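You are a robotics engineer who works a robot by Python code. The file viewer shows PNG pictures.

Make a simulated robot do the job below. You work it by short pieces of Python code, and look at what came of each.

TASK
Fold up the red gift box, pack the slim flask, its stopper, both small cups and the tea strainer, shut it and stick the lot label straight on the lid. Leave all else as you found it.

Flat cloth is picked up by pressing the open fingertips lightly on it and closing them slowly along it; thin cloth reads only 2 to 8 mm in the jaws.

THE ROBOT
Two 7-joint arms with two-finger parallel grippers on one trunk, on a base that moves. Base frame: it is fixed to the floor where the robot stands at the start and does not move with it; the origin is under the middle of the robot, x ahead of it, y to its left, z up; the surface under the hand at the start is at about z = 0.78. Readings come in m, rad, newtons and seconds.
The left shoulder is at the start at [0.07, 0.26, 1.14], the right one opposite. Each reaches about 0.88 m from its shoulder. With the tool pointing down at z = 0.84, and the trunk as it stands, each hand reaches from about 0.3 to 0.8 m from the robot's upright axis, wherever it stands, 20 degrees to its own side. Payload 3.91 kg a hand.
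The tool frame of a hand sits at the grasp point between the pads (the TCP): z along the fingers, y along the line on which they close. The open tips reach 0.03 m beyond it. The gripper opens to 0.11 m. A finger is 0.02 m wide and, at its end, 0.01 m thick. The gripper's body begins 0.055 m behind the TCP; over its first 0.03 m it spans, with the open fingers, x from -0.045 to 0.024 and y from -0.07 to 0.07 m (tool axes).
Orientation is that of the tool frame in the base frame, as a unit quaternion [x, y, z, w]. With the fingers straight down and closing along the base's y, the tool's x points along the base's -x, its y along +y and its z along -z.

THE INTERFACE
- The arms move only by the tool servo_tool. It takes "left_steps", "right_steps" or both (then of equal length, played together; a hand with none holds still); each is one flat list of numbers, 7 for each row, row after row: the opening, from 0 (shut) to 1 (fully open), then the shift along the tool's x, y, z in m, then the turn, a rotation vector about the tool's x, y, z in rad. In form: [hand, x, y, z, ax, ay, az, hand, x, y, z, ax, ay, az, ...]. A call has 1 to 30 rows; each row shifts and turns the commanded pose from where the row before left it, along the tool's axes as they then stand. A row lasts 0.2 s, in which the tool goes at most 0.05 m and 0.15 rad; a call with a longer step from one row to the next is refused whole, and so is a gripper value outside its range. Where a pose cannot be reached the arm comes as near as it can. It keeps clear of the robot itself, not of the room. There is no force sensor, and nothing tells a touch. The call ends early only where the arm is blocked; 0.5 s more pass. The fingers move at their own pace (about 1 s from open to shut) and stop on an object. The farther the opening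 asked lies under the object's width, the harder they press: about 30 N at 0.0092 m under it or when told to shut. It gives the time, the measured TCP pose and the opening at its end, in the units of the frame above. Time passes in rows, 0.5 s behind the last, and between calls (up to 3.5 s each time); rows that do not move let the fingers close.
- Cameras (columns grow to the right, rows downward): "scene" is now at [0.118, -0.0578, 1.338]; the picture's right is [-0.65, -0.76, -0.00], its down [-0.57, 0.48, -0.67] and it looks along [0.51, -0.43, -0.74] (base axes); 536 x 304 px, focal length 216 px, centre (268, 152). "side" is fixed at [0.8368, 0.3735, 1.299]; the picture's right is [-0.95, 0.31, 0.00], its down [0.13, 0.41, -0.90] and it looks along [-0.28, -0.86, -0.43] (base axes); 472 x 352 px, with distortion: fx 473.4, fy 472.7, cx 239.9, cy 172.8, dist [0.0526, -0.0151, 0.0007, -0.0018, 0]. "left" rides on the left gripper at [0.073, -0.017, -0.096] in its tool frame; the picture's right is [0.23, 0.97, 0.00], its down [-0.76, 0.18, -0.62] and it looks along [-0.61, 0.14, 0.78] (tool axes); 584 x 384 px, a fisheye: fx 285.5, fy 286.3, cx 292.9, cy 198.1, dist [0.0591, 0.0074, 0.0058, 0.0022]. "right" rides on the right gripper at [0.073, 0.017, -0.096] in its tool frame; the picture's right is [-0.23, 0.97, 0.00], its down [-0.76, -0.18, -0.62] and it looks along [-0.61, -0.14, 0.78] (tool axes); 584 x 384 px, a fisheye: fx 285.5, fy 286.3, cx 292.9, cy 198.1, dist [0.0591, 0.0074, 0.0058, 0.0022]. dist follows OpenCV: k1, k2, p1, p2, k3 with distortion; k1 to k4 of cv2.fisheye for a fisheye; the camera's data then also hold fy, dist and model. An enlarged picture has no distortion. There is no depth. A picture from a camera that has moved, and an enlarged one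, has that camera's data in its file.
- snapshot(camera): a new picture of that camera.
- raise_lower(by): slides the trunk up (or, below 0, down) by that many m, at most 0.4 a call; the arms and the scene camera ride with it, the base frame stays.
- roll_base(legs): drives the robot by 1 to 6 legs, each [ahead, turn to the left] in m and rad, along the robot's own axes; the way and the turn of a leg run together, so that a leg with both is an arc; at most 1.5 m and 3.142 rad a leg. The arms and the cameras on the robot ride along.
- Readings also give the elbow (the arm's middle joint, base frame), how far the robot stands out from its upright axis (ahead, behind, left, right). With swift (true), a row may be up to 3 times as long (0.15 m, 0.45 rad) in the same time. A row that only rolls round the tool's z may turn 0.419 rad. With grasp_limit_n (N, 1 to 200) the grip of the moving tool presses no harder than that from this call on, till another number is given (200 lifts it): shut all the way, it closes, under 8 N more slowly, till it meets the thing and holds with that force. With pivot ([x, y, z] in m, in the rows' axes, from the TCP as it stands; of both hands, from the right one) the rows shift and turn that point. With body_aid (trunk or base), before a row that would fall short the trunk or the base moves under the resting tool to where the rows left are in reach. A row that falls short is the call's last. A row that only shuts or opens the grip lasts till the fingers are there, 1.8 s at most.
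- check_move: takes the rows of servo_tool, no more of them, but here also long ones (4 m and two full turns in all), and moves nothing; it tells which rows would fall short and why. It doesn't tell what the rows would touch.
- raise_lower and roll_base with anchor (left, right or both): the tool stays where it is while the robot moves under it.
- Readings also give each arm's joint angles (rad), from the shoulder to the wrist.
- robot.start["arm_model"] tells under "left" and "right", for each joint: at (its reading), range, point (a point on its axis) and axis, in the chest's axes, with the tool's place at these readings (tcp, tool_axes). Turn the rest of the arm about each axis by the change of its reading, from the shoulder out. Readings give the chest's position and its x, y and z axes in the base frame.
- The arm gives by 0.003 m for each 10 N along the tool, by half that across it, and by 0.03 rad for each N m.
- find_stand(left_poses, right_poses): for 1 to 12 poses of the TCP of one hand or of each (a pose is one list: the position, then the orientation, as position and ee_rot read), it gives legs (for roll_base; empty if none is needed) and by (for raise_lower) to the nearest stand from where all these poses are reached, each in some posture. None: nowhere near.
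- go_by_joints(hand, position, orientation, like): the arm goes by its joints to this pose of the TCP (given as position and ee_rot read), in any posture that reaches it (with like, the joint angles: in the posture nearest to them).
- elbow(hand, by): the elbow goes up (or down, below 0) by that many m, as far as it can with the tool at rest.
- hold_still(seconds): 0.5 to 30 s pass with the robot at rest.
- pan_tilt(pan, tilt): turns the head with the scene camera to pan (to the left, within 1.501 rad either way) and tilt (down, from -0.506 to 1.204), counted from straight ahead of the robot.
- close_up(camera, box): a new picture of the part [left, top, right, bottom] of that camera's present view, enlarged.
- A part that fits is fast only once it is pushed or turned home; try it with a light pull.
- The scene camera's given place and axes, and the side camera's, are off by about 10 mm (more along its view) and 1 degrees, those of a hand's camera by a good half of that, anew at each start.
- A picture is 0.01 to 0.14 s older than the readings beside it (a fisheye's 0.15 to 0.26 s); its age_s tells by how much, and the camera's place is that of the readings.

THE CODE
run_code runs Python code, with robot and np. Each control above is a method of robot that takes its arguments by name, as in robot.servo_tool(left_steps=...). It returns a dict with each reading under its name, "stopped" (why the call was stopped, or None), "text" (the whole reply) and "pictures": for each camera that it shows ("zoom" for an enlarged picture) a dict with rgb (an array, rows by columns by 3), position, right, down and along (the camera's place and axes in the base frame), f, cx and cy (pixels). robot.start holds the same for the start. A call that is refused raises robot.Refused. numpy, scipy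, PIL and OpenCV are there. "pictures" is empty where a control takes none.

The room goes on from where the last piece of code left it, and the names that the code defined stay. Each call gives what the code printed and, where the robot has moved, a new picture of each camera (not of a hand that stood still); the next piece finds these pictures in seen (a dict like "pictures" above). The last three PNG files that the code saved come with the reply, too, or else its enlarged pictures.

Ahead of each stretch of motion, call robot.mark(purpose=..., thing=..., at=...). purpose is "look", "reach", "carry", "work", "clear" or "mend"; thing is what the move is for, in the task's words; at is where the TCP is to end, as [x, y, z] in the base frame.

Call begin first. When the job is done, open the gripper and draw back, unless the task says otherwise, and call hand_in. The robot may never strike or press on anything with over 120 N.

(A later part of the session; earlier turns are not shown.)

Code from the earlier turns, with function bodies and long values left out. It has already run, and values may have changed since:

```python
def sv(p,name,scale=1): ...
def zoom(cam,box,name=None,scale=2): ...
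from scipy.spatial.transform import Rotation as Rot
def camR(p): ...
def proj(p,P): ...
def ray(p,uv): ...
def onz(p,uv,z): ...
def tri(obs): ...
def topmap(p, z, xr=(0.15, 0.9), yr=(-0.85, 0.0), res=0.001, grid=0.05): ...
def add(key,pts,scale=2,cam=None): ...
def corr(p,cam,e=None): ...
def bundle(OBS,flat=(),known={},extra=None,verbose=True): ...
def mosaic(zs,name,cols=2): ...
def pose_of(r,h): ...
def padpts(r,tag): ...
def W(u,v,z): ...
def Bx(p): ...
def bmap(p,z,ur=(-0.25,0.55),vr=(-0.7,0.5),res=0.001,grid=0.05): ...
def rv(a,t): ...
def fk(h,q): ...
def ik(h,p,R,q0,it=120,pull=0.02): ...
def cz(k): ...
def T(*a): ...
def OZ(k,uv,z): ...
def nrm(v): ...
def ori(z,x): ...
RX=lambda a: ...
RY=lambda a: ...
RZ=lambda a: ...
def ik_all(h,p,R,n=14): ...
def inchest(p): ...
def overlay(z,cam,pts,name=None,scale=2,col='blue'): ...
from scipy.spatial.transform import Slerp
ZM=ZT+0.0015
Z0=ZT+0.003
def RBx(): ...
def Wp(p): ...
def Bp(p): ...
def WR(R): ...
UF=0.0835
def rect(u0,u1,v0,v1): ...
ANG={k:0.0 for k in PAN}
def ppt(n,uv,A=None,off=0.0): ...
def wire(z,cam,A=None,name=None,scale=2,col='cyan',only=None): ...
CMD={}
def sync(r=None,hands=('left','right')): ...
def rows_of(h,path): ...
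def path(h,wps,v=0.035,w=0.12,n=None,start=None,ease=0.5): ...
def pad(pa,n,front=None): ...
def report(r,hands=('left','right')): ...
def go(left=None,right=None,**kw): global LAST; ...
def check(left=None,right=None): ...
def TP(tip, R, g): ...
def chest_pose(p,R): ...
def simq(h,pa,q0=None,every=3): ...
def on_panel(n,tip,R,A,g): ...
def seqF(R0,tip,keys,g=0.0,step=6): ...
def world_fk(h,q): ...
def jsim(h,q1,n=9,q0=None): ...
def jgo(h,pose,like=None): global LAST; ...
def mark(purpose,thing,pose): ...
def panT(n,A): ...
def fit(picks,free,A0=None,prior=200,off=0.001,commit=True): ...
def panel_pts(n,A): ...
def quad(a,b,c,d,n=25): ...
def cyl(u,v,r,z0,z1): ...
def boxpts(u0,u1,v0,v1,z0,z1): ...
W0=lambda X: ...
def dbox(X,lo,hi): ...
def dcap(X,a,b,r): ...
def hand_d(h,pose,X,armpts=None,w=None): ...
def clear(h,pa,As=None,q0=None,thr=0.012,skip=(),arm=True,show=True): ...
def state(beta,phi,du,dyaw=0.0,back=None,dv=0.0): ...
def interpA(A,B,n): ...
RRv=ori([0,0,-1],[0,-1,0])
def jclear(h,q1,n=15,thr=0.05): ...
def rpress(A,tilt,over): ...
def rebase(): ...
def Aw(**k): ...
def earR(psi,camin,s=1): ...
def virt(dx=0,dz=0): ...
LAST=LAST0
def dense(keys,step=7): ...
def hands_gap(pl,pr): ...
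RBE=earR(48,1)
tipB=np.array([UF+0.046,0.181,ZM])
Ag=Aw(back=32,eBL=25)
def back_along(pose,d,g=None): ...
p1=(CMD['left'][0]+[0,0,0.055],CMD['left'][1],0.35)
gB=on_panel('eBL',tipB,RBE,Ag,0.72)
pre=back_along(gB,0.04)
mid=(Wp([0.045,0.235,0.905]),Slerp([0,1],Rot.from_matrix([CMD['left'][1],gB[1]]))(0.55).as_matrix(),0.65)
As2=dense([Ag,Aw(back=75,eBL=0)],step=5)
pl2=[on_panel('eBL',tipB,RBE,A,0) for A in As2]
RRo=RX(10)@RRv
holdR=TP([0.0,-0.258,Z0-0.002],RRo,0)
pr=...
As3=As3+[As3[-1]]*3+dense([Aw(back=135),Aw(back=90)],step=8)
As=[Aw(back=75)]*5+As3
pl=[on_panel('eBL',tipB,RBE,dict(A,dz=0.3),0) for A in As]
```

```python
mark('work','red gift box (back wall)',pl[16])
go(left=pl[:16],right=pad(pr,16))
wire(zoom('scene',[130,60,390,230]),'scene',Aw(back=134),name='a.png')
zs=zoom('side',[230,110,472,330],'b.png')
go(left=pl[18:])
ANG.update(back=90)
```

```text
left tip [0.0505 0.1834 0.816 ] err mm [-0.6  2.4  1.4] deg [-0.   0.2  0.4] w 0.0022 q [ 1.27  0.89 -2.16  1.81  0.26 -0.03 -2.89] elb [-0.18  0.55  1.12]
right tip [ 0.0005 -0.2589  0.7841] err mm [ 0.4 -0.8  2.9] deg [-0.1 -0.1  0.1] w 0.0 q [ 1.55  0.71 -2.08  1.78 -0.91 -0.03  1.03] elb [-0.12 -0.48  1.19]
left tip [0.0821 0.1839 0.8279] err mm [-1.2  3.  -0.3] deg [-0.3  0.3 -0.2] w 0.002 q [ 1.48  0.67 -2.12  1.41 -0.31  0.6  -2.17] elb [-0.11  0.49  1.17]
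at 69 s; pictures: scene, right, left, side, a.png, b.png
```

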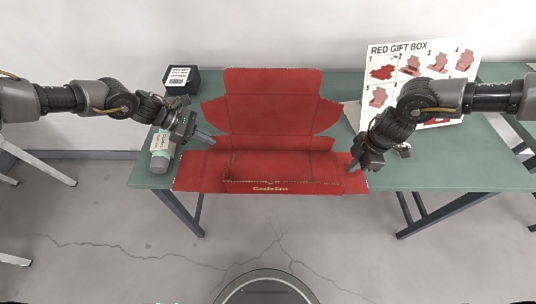

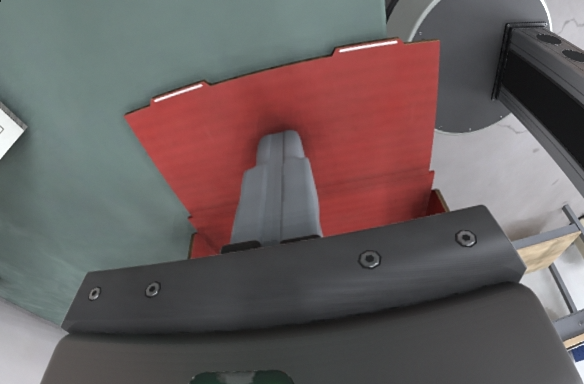

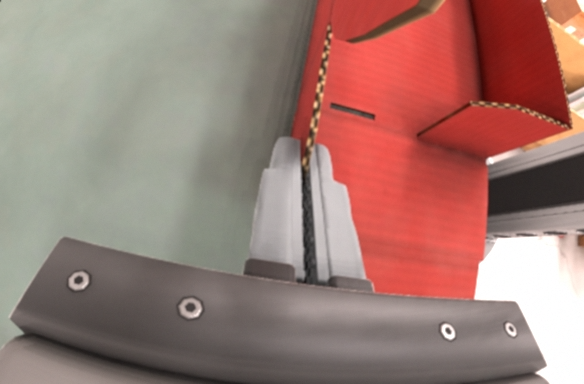

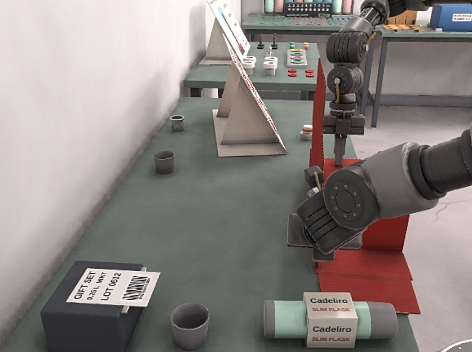

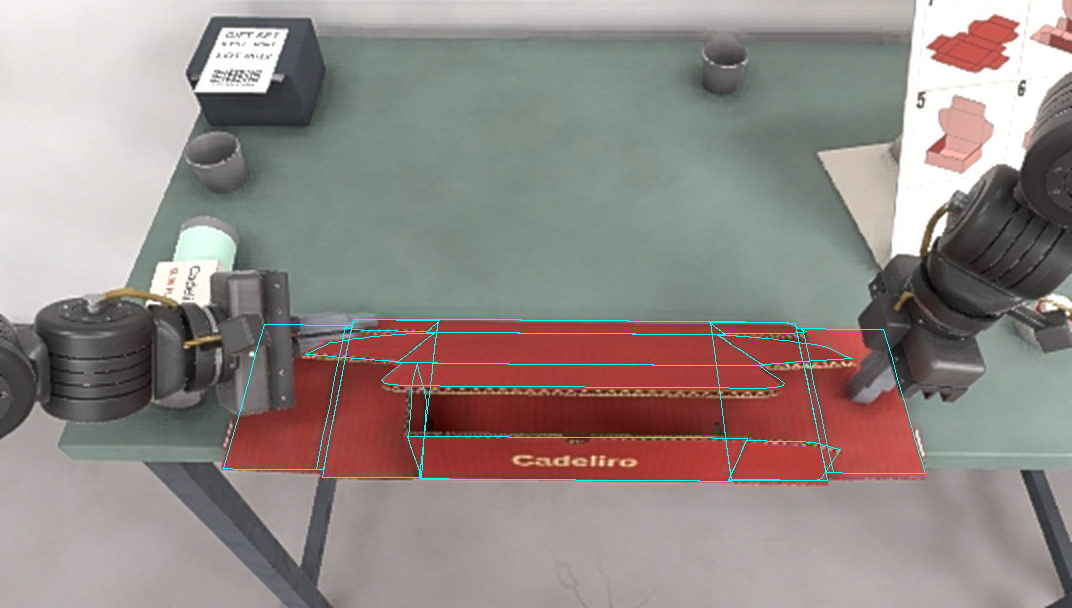

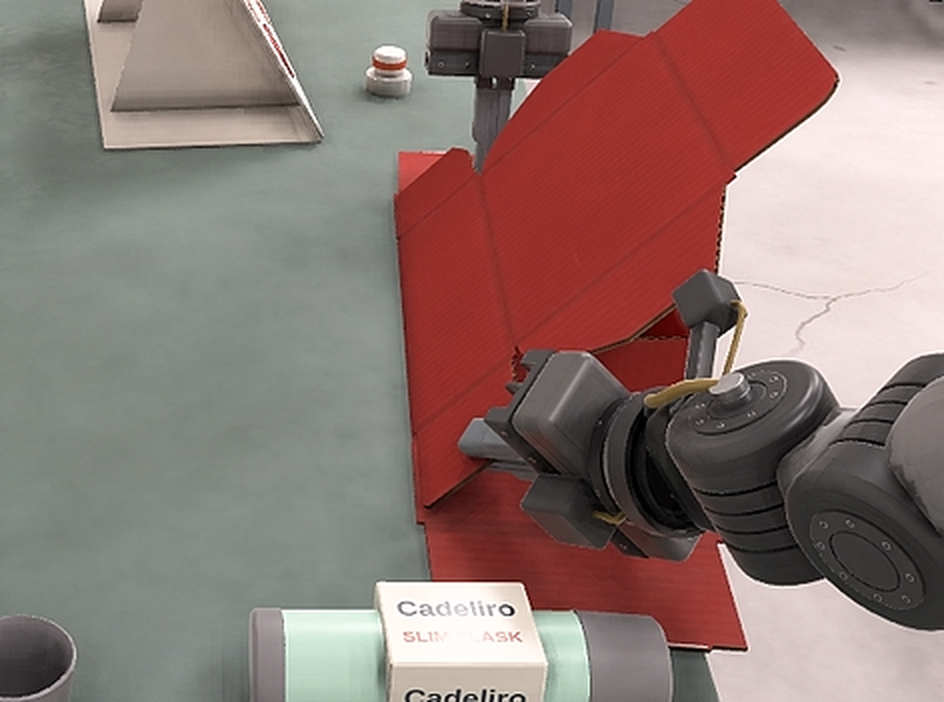

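```python
def back_ear_path(S,g_start=0.06,top=138,psi0=48,psi1=32,tipr=0.046):
    s=1 if S=='L' else -1; out=[];As=[]
    gam=list(np.linspace(0,top,19)[1:])+[top]*2+list(np.linspace(top,90,7)[1:])
    gs=[g_start]*21+[0.1,0.16,0.22,0.28,0.3]
    for e,g in zip(gam,gs):
        psi=np.interp(e,[20,75],[psi0,psi1]); A=Aw(**{'back':89.5,'eB'+S:e}); As.append(A)
        out.append(on_panel('eB'+S,[UF+tipr+0.002*np.interp(e,[20,75],[0,1]),s*0.181,ZM],earR(psi,1,s),A,g))
    return out,As
pl,As=back_ear_path('L')
clear('left',pl,As,thr=0.025,skip=[('finger','eBL')]); hands_gap(pl,[CMD['right']]); check(left=pl)
```

```text
left 26 rows; ik err 0.0 body-lid 6@17; cam-wL 11@0; finger-eFL 12@23; finger-back 17@17; body-eFL 22@9; finger-lid 23@17
   qmin [ 1.37 -0.22 -2.25  1.48 -1.47 -0.79 -2.08] qmax [ 1.7   0.84 -1.9   2.06 -0.28  0.41  1.  ]
gap between hands 191 mm
every row is in reach
at 69 s; pictures: scene, side
```

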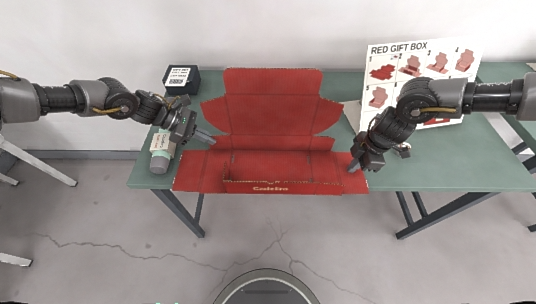

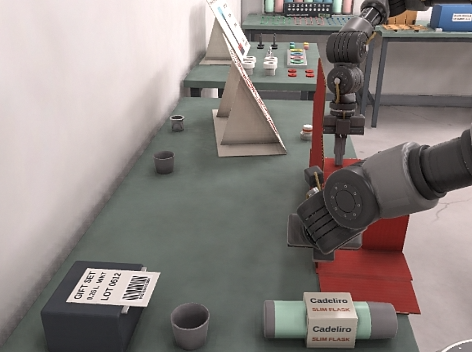

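```python
pl,As=back_ear_path('L',top=137,psi1=36)
clear('left',pl,As,thr=0.02,skip=[('finger','eBL')])
mark('work','red gift box (back left corner flap)',pl[-1])
go(left=[(CMD['left'][0],CMD['left'][1],0.06)]+pl+[pl[-1]])
ANG.update(eBL=89,back=90)
zl=zoom('left',[200,0,420,240],'a.png',1.5)
zc=zoom('scene',[165,55,385,205],'b.png',2)
zs=zoom('side',[230,70,472,330],'c.png',2)
```

```text
left 26 rows; ik err 0.0 finger-eFL 10@23; body-lid 10@17; cam-wL 11@0; body-eFL 16@9; finger-back 18@17
   qmin [ 1.35 -0.27 -2.3   1.49 -1.47 -0.9  -2.08] qmax [ 1.7   0.84 -1.89  2.08 -0.27  0.42  1.05]
left tip [0.0316 0.1318 0.8299] err mm [-1.3  1.8 -0.4] deg [-0.2 -0.   0.1] w 0.0331 q [ 1.65  0.11 -2.28  2.02 -1.08 -0.81  0.33] elb [-0.04  0.29  1.23]
at 75 s; pictures: scene, left, side, a.png, b.png, c.png
```

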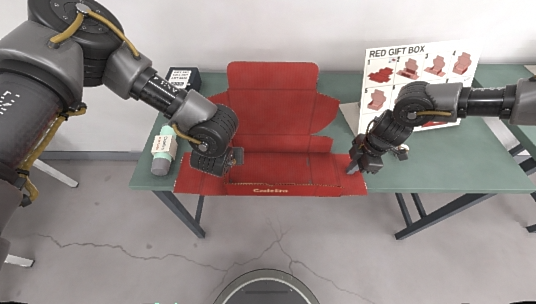

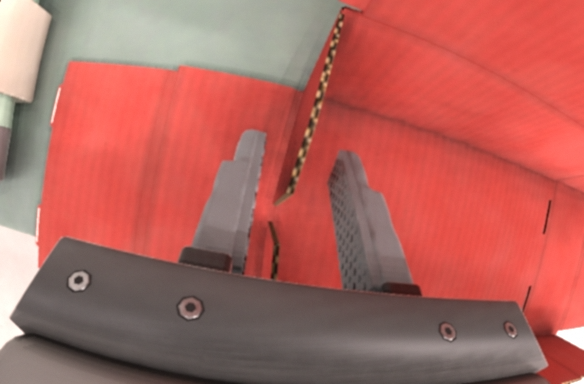

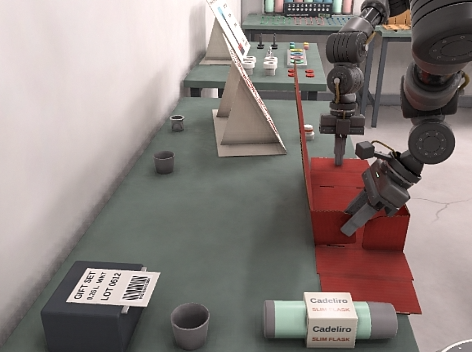

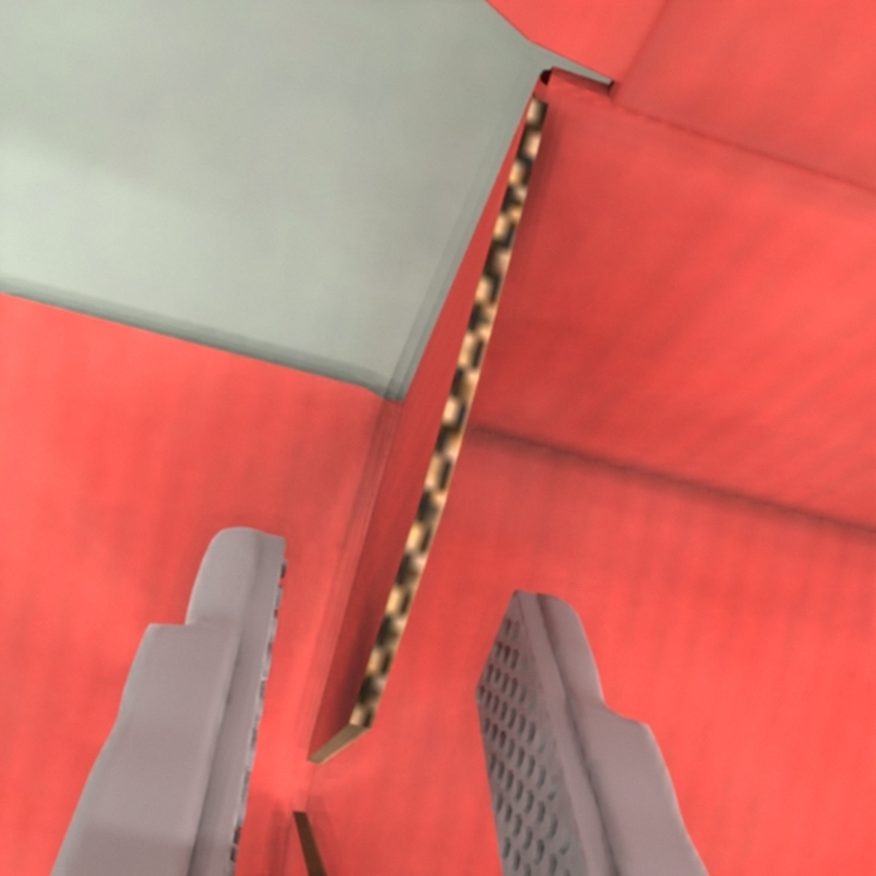

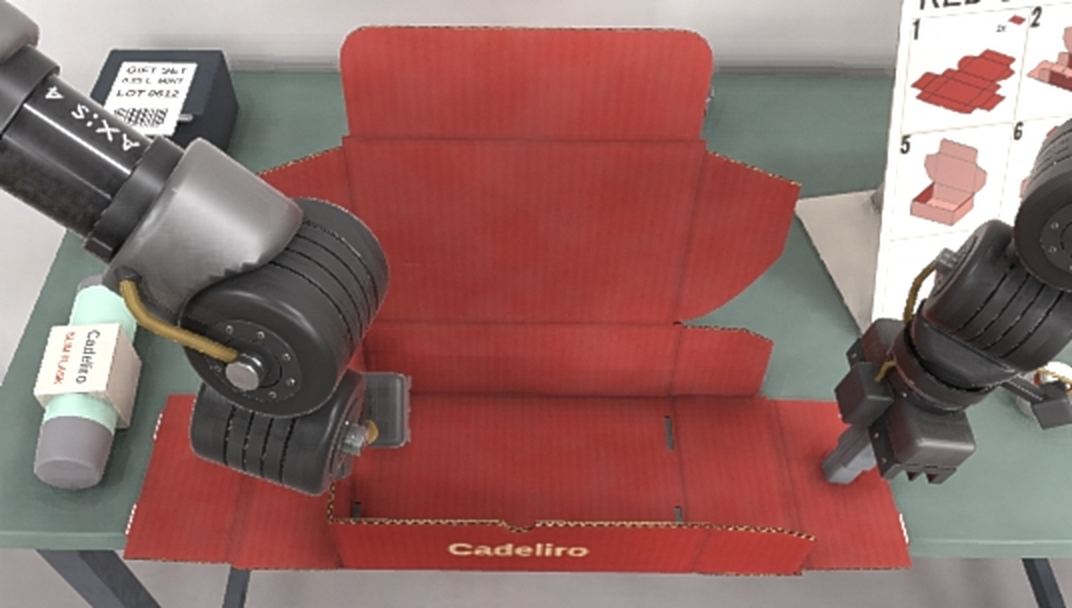

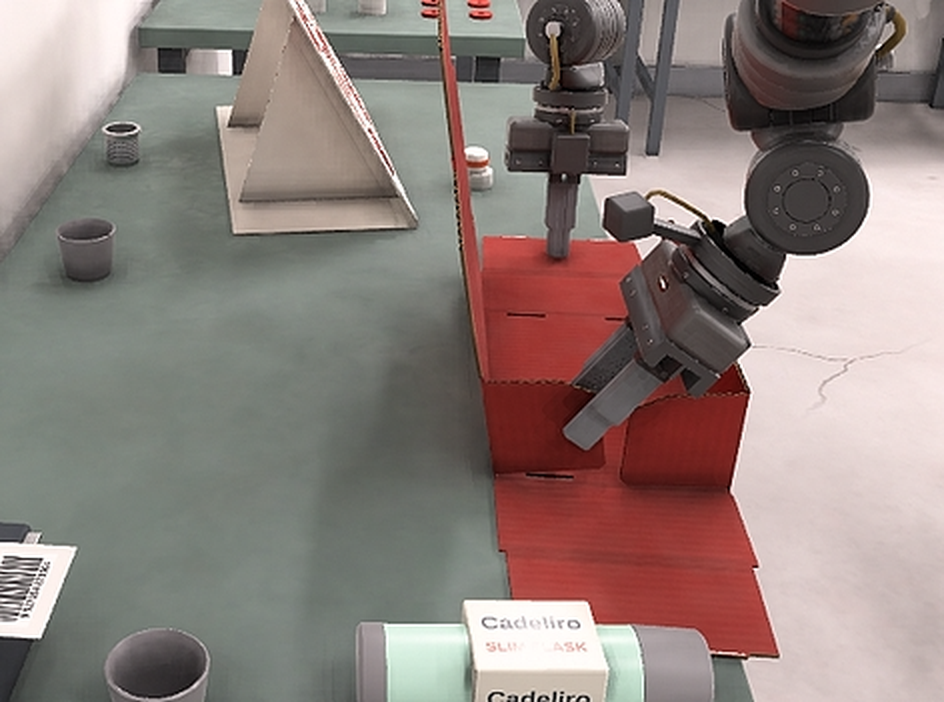

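```python
A=fit([(zc,'scene',2,dict(sRB=(668,432),iRF=(911,566),iLF=(125,558),iLB=(168,396),lL=(343,138),lR=(705,142),wR1=(799,186),wR2=(781,254),hR=(675,322),eRB1=(772,341),eRF1=(815,539),notch=(520,521),fL=(330,521),tL=(352,32),tR=(703,37))),
 (zs,'side',2,dict(sLB=(550,476),sRB=(526,314),oLB=(499,550),oLF=(759,567),iLF=(779,655),iRB=(484,238),fL=(748,391),eLF1=(630,414),eLF0=(621,479),eLB0=(604,461),bL=(483,378))),
 (zl,'left',1.5,dict(eLB1=(361,724),eLB0=(316,759),eLF0=(300,814),bL=(548,76)))],['du','dv','dyaw','front','back','lid','eFL','eBL'],off=0.0,commit=False)
wire(zs,'side',A,name='a.png',only=['eFL','eBL','back','front','outL'])
```

```text
rms 1.41 du -1.5±0.5, dv -0.2±0.2, dyaw -0.2±0.1, front 91.0±0.6, back 81.7±0.5, lid -3.6±0.8, eFL 86.9±0.3, eBL 86.4±0.2
at 75 s; pictures: a.png
```

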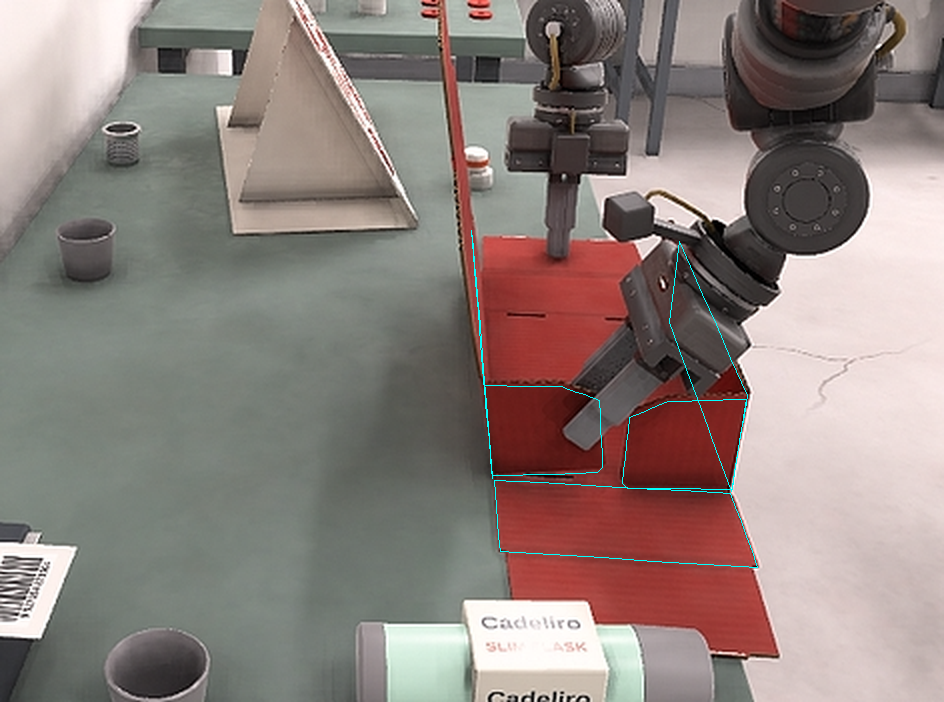

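```python
ANG.update(A); ANG.update(du=-1.2,dv=0,dyaw=-0.1); rebase()
def to_panel(n,pose,A):   # tip point and orientation of a TCP pose in the flat frame of a panel
    Rp,t=panT(n,A); R=RBx().T@pose[1]; tip=Bp(pose[0])+0.03*R[:,2]
    return Rp.T@(tip-t),Rp.T@R
cur=tuple(CMD['left']); tb,Rb_=to_panel('eBL',cur,Aw(eBL=90)); print(tb,Rb_)
mark('mend','red gift box (back wall)',on_panel('eBL',tb,Rb_,Aw(back=90.7,eBL=90),0))
pl=[(cur[0],cur[1],0.0)]+[on_panel('eBL',tb,Rb_,Aw(back=b,eBL=90),0) for b in (84,87,90,90.7,90.7,90.7,90.7)]
go(left=pl)
go(left=[(pl[-1][0],pl[-1][1],0.25)]*2)
zs=zoom('side',[280,170,420,275],'c.png',2)
```

```text
[0.1243 0.1861 0.7817] [[ 0.6922  0.0003 -0.7217]
 [-0.7217 -0.0017 -0.6922]
 [-0.0014  1.     -0.001 ]]
left tip [0.0254 0.1313 0.8232] err mm [-0.9  1.3  1.9] deg [ 0.1  1.7 -0.2] w 0.0021 q [ 1.55  0.04 -2.33  2.02 -1.25 -1.01  0.54] elb [-0.04  0.26  1.2 ]
left tip [0.0259 0.1298 0.8248] err mm [-0.5 -0.3  3.4] deg [0.  1.3 0. ] w 0.027 q [ 1.55  0.04 -2.33  2.02 -1.26 -1.02  0.56] elb [-0.05  0.26  1.2 ]
at 79 s; pictures: scene, left, side, c.png
```

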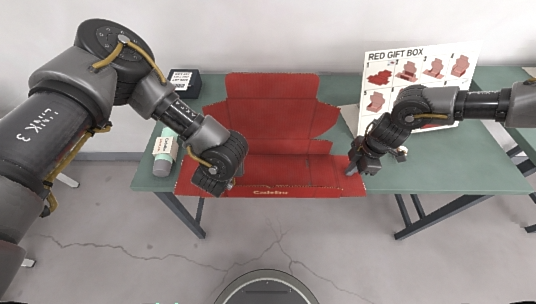

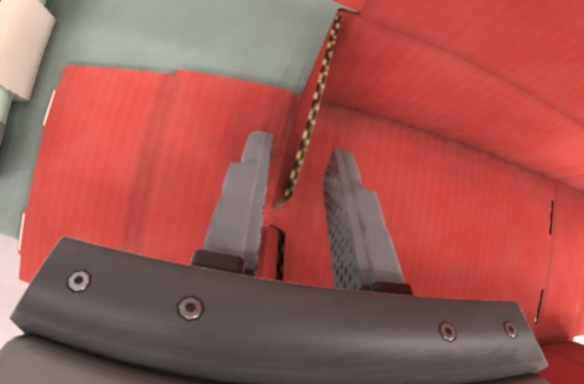

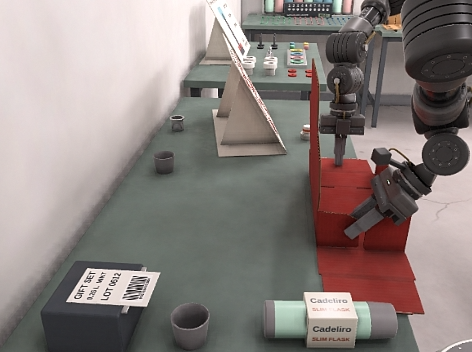

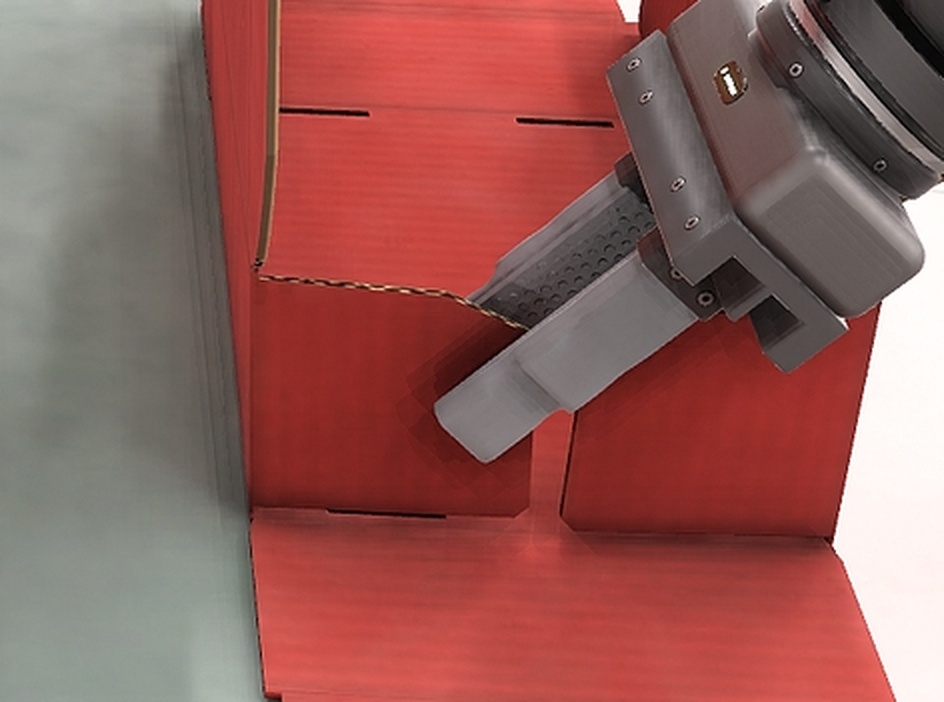

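```python
ANG.update(back=88,lid=-2,eBL=87,eFL=87,front=90.5)
RLv=ori([0,0,-1],[0,1,0]); RLo=RX(-10)@RLv; print(RLo[:,2])
c=CMD['left']; up=(c[0]+[0,0,0.062],c[1],0.25)
holdL=TP([-0.008,0.06,Z0-0.0025],RLo,0)
Rm=Slerp([0,1],Rot.from_matrix([c[1],WR(RLo)]))
pl=path('left',[up,TP([0.0,0.085,0.895],RBx().T@Rm(0.55).as_matrix(),0.1),TP([-0.008,0.062,0.86],RLo,0),TP([-0.008,0.06,Z0+0.006],RLo,0)],v=0.03,w=0.14)+[holdL]
clear('left',pl,thr=0.015,skip=[('finger','base'),('finger','table')])
# right hand: from the side panel to the front right flap
RER=ori([1,0,0],[0,-1,0]); tipER=np.array([-UF-0.044,-0.181,ZM]); gR=on_panel('eFR',tipER,RER,ANG,0.2)
pr=path('right',[TP([-0.03,-0.255,0.815],RRo,0.1),TP([-0.0835,-0.24,0.83],RRv,0.2),gR],v=0.03)
clear('right',pr,thr=0.015,skip=[('finger','inR'),('finger','table')])
print(len(pl),len(pr)); hands_gap(pl,pr)
check(left=pl,right=pad(pr,len(pl),front=tuple(CMD['right'])))
```

```text
[ 0.     -0.1736 -0.9848]
left 22 rows; ik err 0.0 finger-eBL 8@0; body-front 11@21; body-eFL 13@0; finger-eFL 15@0
   qmin [ 1.43 -0.   -2.32  1.61 -1.39 -1.01  0.65] qmax [ 1.78  0.24 -1.92  2.15 -0.98 -0.03  1.5 ]
right 8 rows; ik err 0.0 finger-eFR 4@5
   qmin [ 1.51  0.47 -2.04  1.78 -1.19 -0.24  1.02] qmax [ 1.57  0.76 -2.    2.15 -0.93 -0.06  1.59]
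22 8
gap between hands 147 mm
every row is in reach
at 79 s; pictures: scene, side
```

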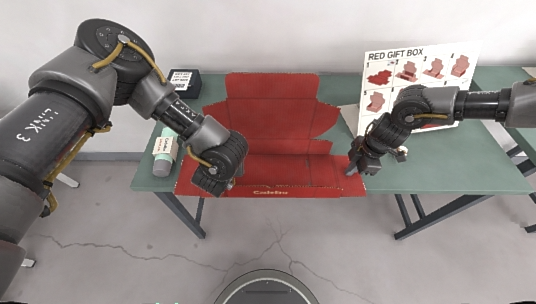

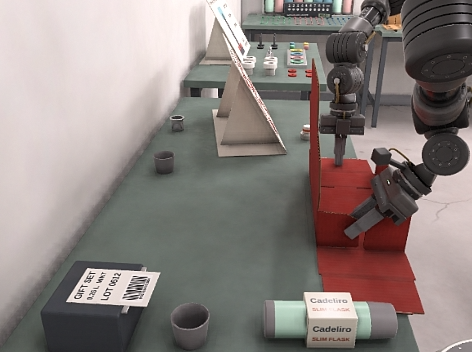

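```python
gR=on_panel('eFR',tipER,RER,ANG,0.22)
pr=path('right',[TP([-0.035,-0.258,0.815],RRo,0.12),TP([-0.082,-0.245,0.827],RRv,0.25),TP([-0.0835,-0.222,0.826],RRv,0.25)],v=0.03)
pr=pad(pr,len(pl),front=tuple(CMD['right']))
mark('reach','red gift box (floor and front right corner flap)',gR)
go(left=pl,right=pr)
zc=zoom('scene',[165,55,385,205],'b.png',2)
zr=zoom('right',[170,40,420,300]); wire(zr,'right',name='a.png',scale=1.5,only=['eFR','outR','inR','front'])
```

```text
left tip [-0.0081  0.0626  0.784 ] err mm [-0.1  2.4  3.3] deg [ 0.3 -0.   0. ] w 0.0 q [ 1.48  0.2  -2.01  1.64 -0.95 -0.1   1.41] elb [-0.05  0.32  1.18]
right tip [-0.0833 -0.2218  0.8252] err mm [ 0.1  0.3 -0.8] deg [-0.1 -0.2 -0.1] w 0.0272 q [ 1.6   0.57 -2.07  2.14 -1.14 -0.24  1.51] elb [-0.08 -0.43  1.22]
at 84 s; pictures: scene, right, left, side, b.png, a.png
```

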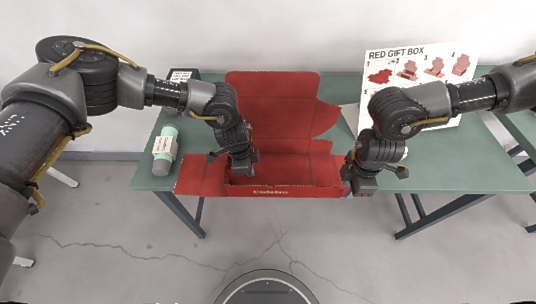

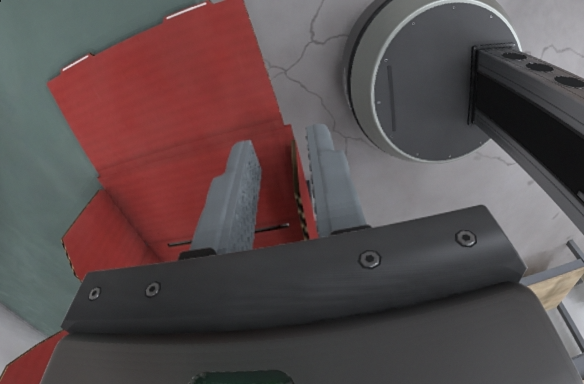

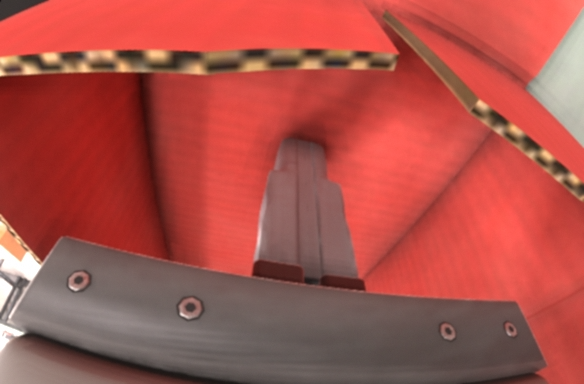

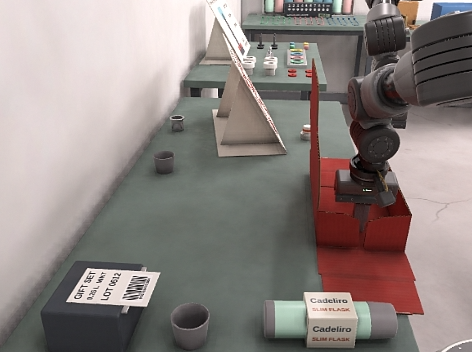

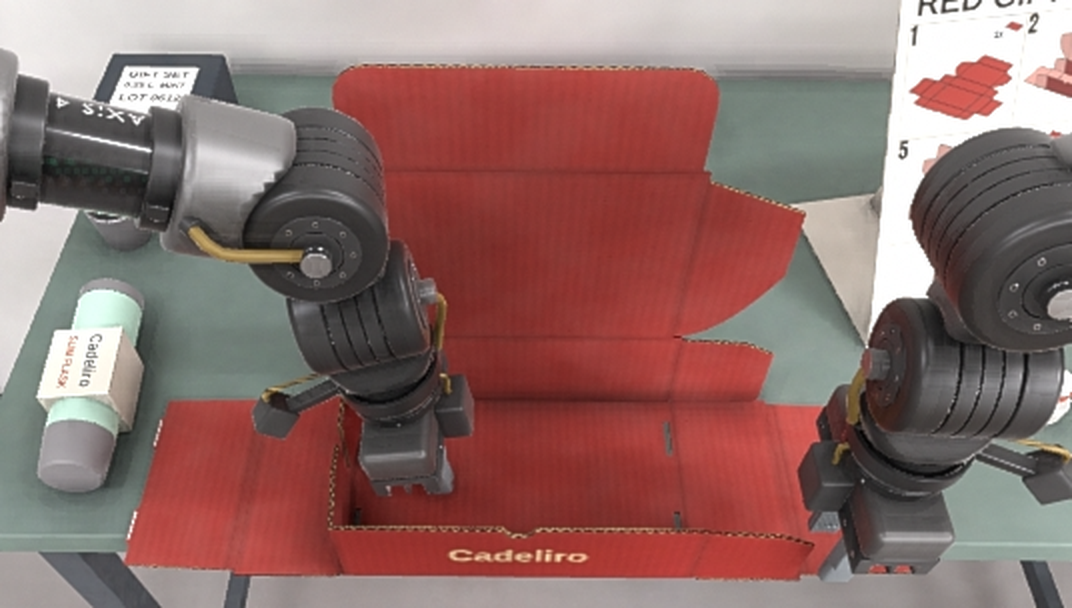

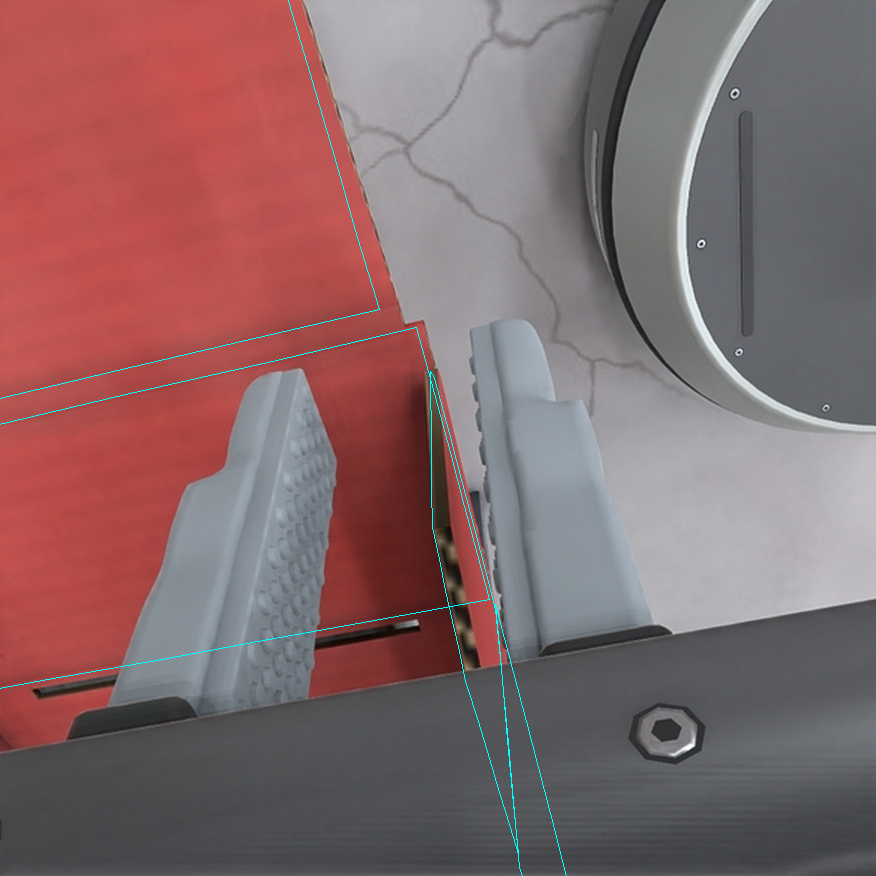

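```python
ANG.update(du=-0.7); rebase(); ANG.update(back=89,front=90.5)
gR=on_panel('eFR',tipER,RER,ANG,0.14)
pr=path('right',[gR],v=0.02)+[(gR[0],gR[1],0.0)]
As=dense([Aw(),Aw(front=89.7,eFR=8),Aw(front=89.7,eFR=135)],step=8)
pr2=[on_panel('eFR',tipER,RER,A,0) for A in As]
pr3=[on_panel('eFR',tipER,RER,Aw(front=90,eFR=e),g) for e,g in zip(np.linspace(135,90,7)[1:],[0,0,0,0,0.1,0.25])]
clear('right',pr2,As,skip=[('finger','eFR')],thr=0.02); hands_gap([CMD['left']],pr2)
go(right=pr)
mark('work','red gift box (front right corner flap)',pr2[-1])
go(right=pr2+[pr2[-1]]*2+pr3+[pr3[-1]])
ANG.update(eFR=89)
zr=zoom('right',[150,0,400,260],'a.png',1.5)
zc=zoom('scene',[165,55,385,205],'b.png',2)
```

```text
right 17 rows; ik err 0.0 finger-front 17@16; cam-wR 20@11
   qmin [ 1.59  0.2  -2.08  1.88 -1.15 -0.22 -0.7 ] qmax [ 1.62  0.45 -2.05  2.09 -1.08 -0.1   1.46]
gap between hands 73 mm
right tip [-0.0825 -0.1807  0.8275] err mm [0.6 0.4 1.7] deg [-0.   0.1  0.1] w 0.0024 q [ 1.58  0.46 -2.04  2.11 -1.16 -0.21  1.6 ] elb [-0.07 -0.39  1.22]
right tip [-0.032  -0.1324  0.825 ] err mm [ 0.5 -2.4 -0.8] deg [ 0.1 -0.1 -0.2] w 0.0274 q [ 1.64  0.29 -2.12  1.88 -1.05 -0.09 -0.01] elb [-0.05 -0.33  1.24]
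at 91 s; pictures: scene, right, side, a.png, b.png
```

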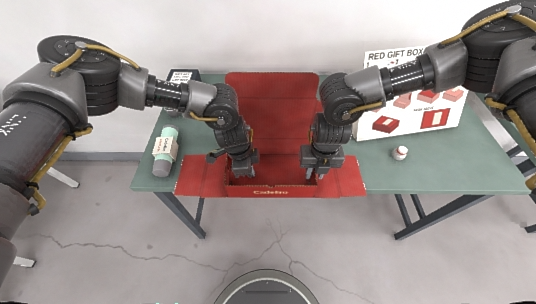

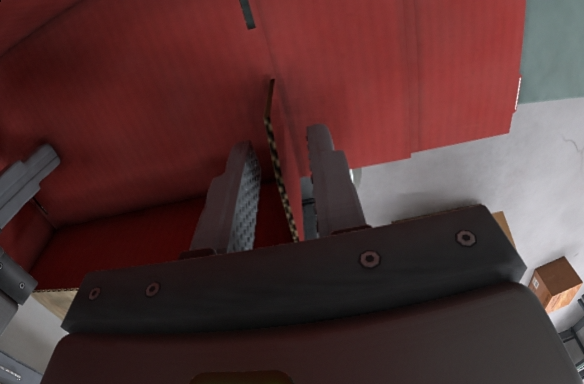

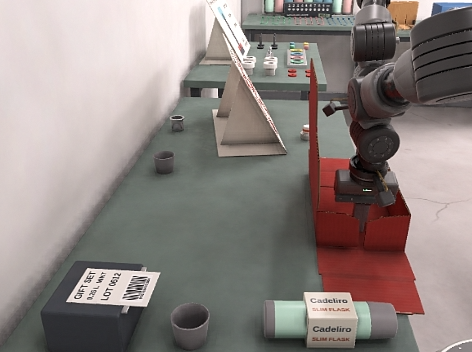

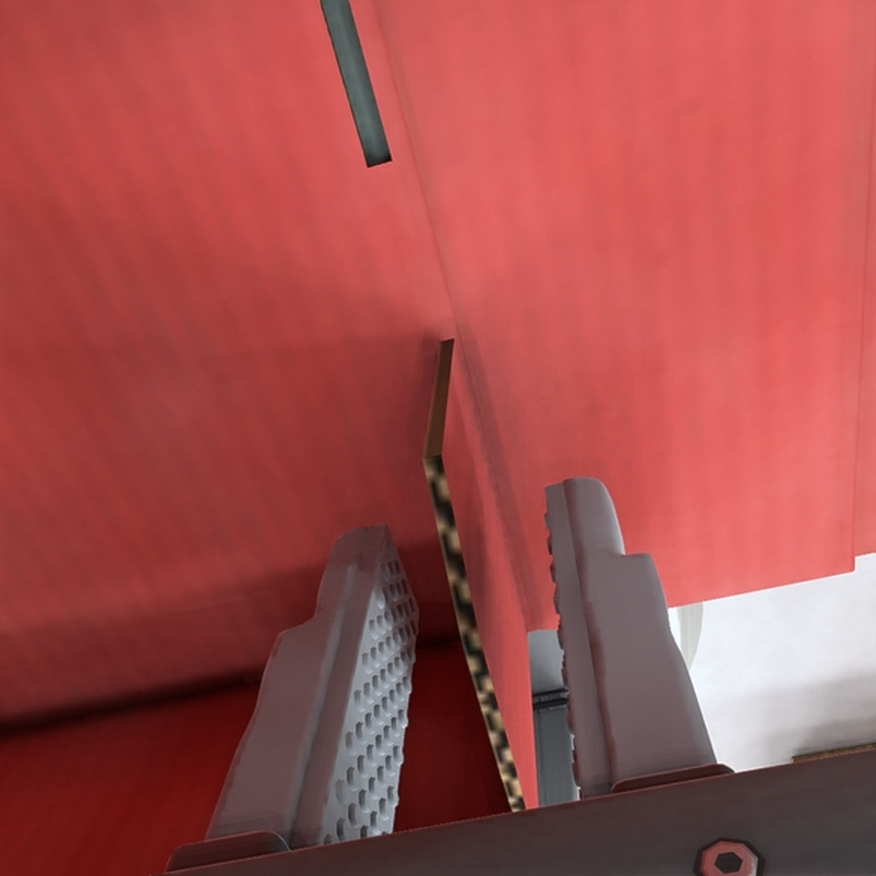

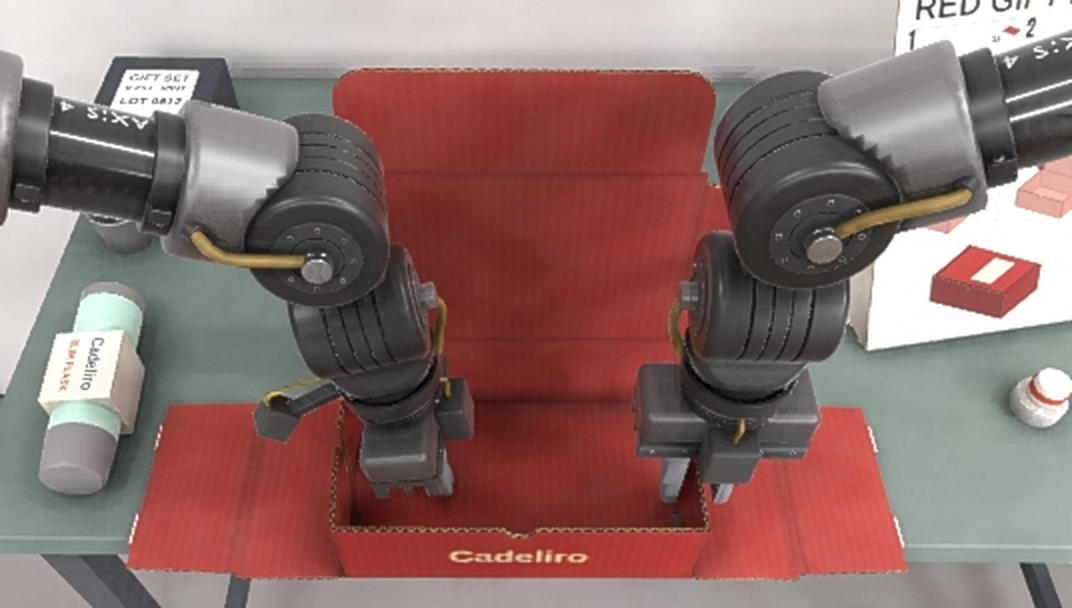

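```python
print(LAST['chest position'])
A=fit([(zc,'scene',2,dict(iRF=(905,570),iRB=(862,409),iLF=(129,568),iLB=(170,406),notch=(518,531),fL=(334,529),fR=(708,531),tL=(344,75),tR=(708,76))),
 (zr,'right',1.5,dict(sRBf=(379,163),eRF1=(433,459),eRF0=(447,340),oRF=(853,571)))],['du','dv','dyaw','front','back','eFR'],off=0.0007)
rebase()
RBR=earR(48,1,-1); tipBR=np.array([UF+0.046,-0.181,ZM]); gBR=on_panel('eBR',tipBR,RBR,ANG,0.25)
c=CMD['right']; up=(c[0]+[0,0,0.05],c[1],0.25)
pre=back_along(gBR,0.055)
mid=(Wp([0.02,-0.235,0.905]),Slerp([0,1],Rot.from_matrix([c[1],gBR[1]]))(0.6).as_matrix(),0.25)
pr=path('right',[up,mid,pre,back_along(gBR,0.042)],v=0.03,w=0.13)
q=clear('right',pr+path('right',[gBR],start=pr[-1]),thr=0.03)
pr2,As=back_ear_path('R',top=135,psi1=36)
clear('right',pr2,As,q0=q,thr=0.025,skip=[('finger','eBR')]); hands_gap([CMD['left']],pr2)
check(right=pr+[gBR]+pr2)
```

```text
[-0.1106, -0.2071, 1.2317]
rms 1.81 du -1.2±0.4, dv -0.8±0.4, dyaw 0.0±0.2, front 90.1±0.2, back 86.8±0.4, eFR 88.5±0.3
right 22 rows; ik err 0.0 finger-eFR 10@0; finger-eBR 12@21; cam-wR 13@21
   qmin [ 1.36  0.29 -2.09  1.3  -1.11 -0.18 -2.31] qmax [ 1.73  0.92 -1.94  2.04 -0.5   0.72  0.04]
right 26 rows; ik err 0.0 finger-eFR 10@23; cam-wR 11@0; body-lid 14@17; body-eFR 16@9; finger-back 19@17
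   qmin [ 1.18 -0.19 -2.3   1.48 -1.47 -0.97 -2.22] qmax [ 1.63  0.89 -1.73  2.06 -0.37  0.42  1.03]
gap between hands -4 mm
right hand would fall short: row 25, 26 (row 25: the arm would meet the other arm; short by 0.007 m and 0.105 rad; another posture of the arm reaches the last pose; with body_aid the robot looks for a place from which the rows are in reach)
at 91 s; pictures: scene, side
```

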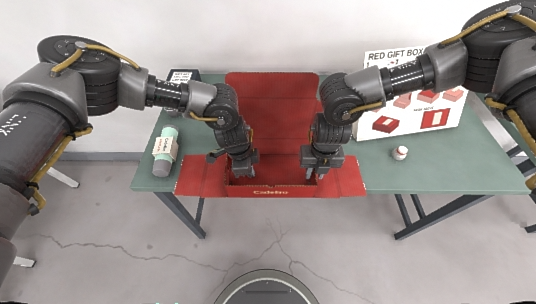

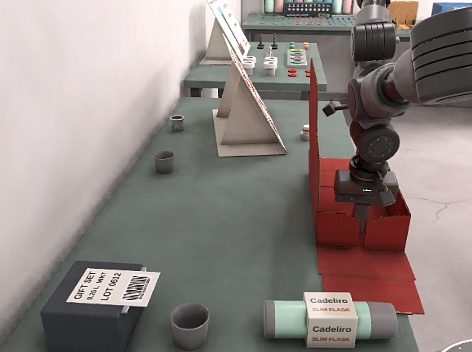

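```python
ANG.update(back=88,eFR=89,front=90)
tl=Bp(CMD['left'][0])+0.03*(RBx().T@CMD['left'][1])[:,2]; print(tl)
RLo2=RX(-21)@RLv; holdL=TP([tl[0],tl[1],Z0-0.001],RLo2,0)
pl=path('left',[holdL],n=10)
clear('left',pl,thr=0.02,skip=[('finger','base'),('finger','table')])
def back_ear_path(S,top=135,psi0=48,psi1=34,tipr=0.046):
    s=1 if S=='L' else -1; out=[];As=[]
    gam=list(np.linspace(0,top,19)[1:])+[top]*2+list(np.linspace(top,90,7)[1:])
    gs=[0.06]*10+[0]*14+[0.1,0.25]
    for e,g in zip(gam,gs):
        psi=np.interp(e,[20,70],[psi0,psi1]); A=Aw(**{'back':89.3,'eB'+S:e}); As.append(A)
        out.append(on_panel('eB'+S,[UF+tipr+0.002*np.interp(e,[20,70],[0,1]),s*0.181,ZM],earR(psi,1,s),A,g))
    return out,As
pr2,As=back_ear_path('R'); hands_gap([holdL],pr2)
gBR=on_panel('eBR',tipBR,RBR,ANG,0.2)
pr=path('right',[up,mid,pre,back_along(gBR,0.03),gBR],v=0.03,w=0.13)
clear('right',pr,thr=0.02)
mark('reach','red gift box (back right corner flap)',gBR)
go(left=pl,right=pr)
check(right=pr2)
```

```text
[-0.0061  0.0608  0.7808]
left 10 rows; ik err 0.0 body-eFL 13@9; body-eBL 14@9; body-front 14@9
   qmin [ 1.37  0.21 -2.02  1.63 -0.92 -0.12  1.23] qmax [ 1.46  0.36 -1.89  1.67 -0.84 -0.1   1.39]
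gap between hands 40 mm
right 20 rows; ik err 0.0 finger-eBR 9@18; finger-eFR 10@0; cam-wR 13@19
   qmin [ 1.37  0.29 -2.09  1.32 -1.11 -0.17 -2.31] qmax [ 1.73  0.92 -1.94  2.04 -0.48  0.69  0.04]
left tip [-0.0065  0.0638  0.7868] err mm [-0.4  3.1  4.4] deg [-0.3 -0.   0. ] w 0.0 q [ 1.42  0.35 -1.99  1.68 -0.76 -0.09  1.26] elb [-0.06  0.37  1.17]
right tip [ 0.0868 -0.1828  0.8291] err mm [ 1.7 -1.8  1.4] deg [-0.1  0.1 -0.1] w 0.0227 q [ 1.43  0.67 -2.12  1.32 -0.31  0.66 -2.2 ] elb [-0.11 -0.46  1.18]
every row is in reach
at 96 s; pictures: scene, right, left, side
```

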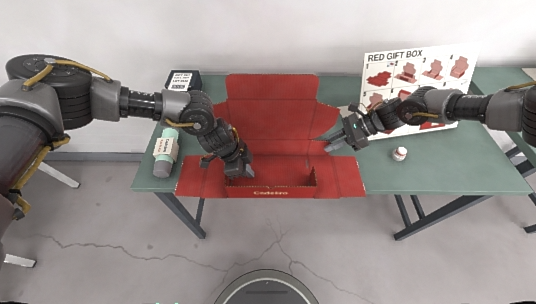

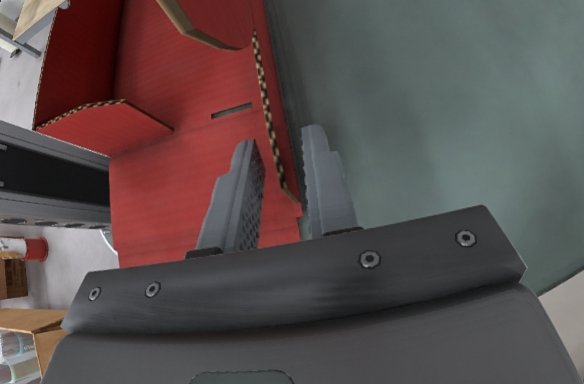

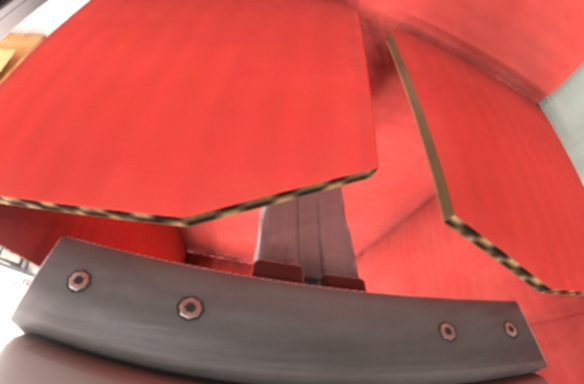

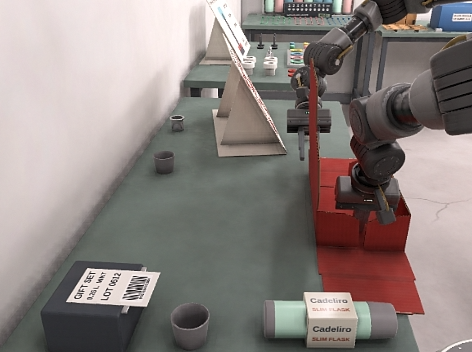

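```python
mark('work','red gift box (back right corner flap)',pr2[-1])
g1=on_panel('eBR',tipBR,RBR,Aw(back=89.3),0.06)
go(right=[g1]+pr2+[pr2[-1]])
ANG.update(eBR=89,back=89.5)
zr=zoom('right',[150,0,400,260],'a.png',1.5)
zc=zoom('scene',[165,55,385,205],'b.png',2)
zs=zoom('side',[280,130,440,320],'c.png',2)
```

```text
right tip [ 0.033  -0.1302  0.8319] err mm [-0.1 -0.2  1.5] deg [-0.1 -0.   0.1] w 0.0271 q [ 1.59  0.21 -2.24  2.   -1.06 -0.82  0.19] elb [-0.04 -0.3   1.23]
at 102 s; pictures: scene, right, side, a.png, b.png, c.png
```

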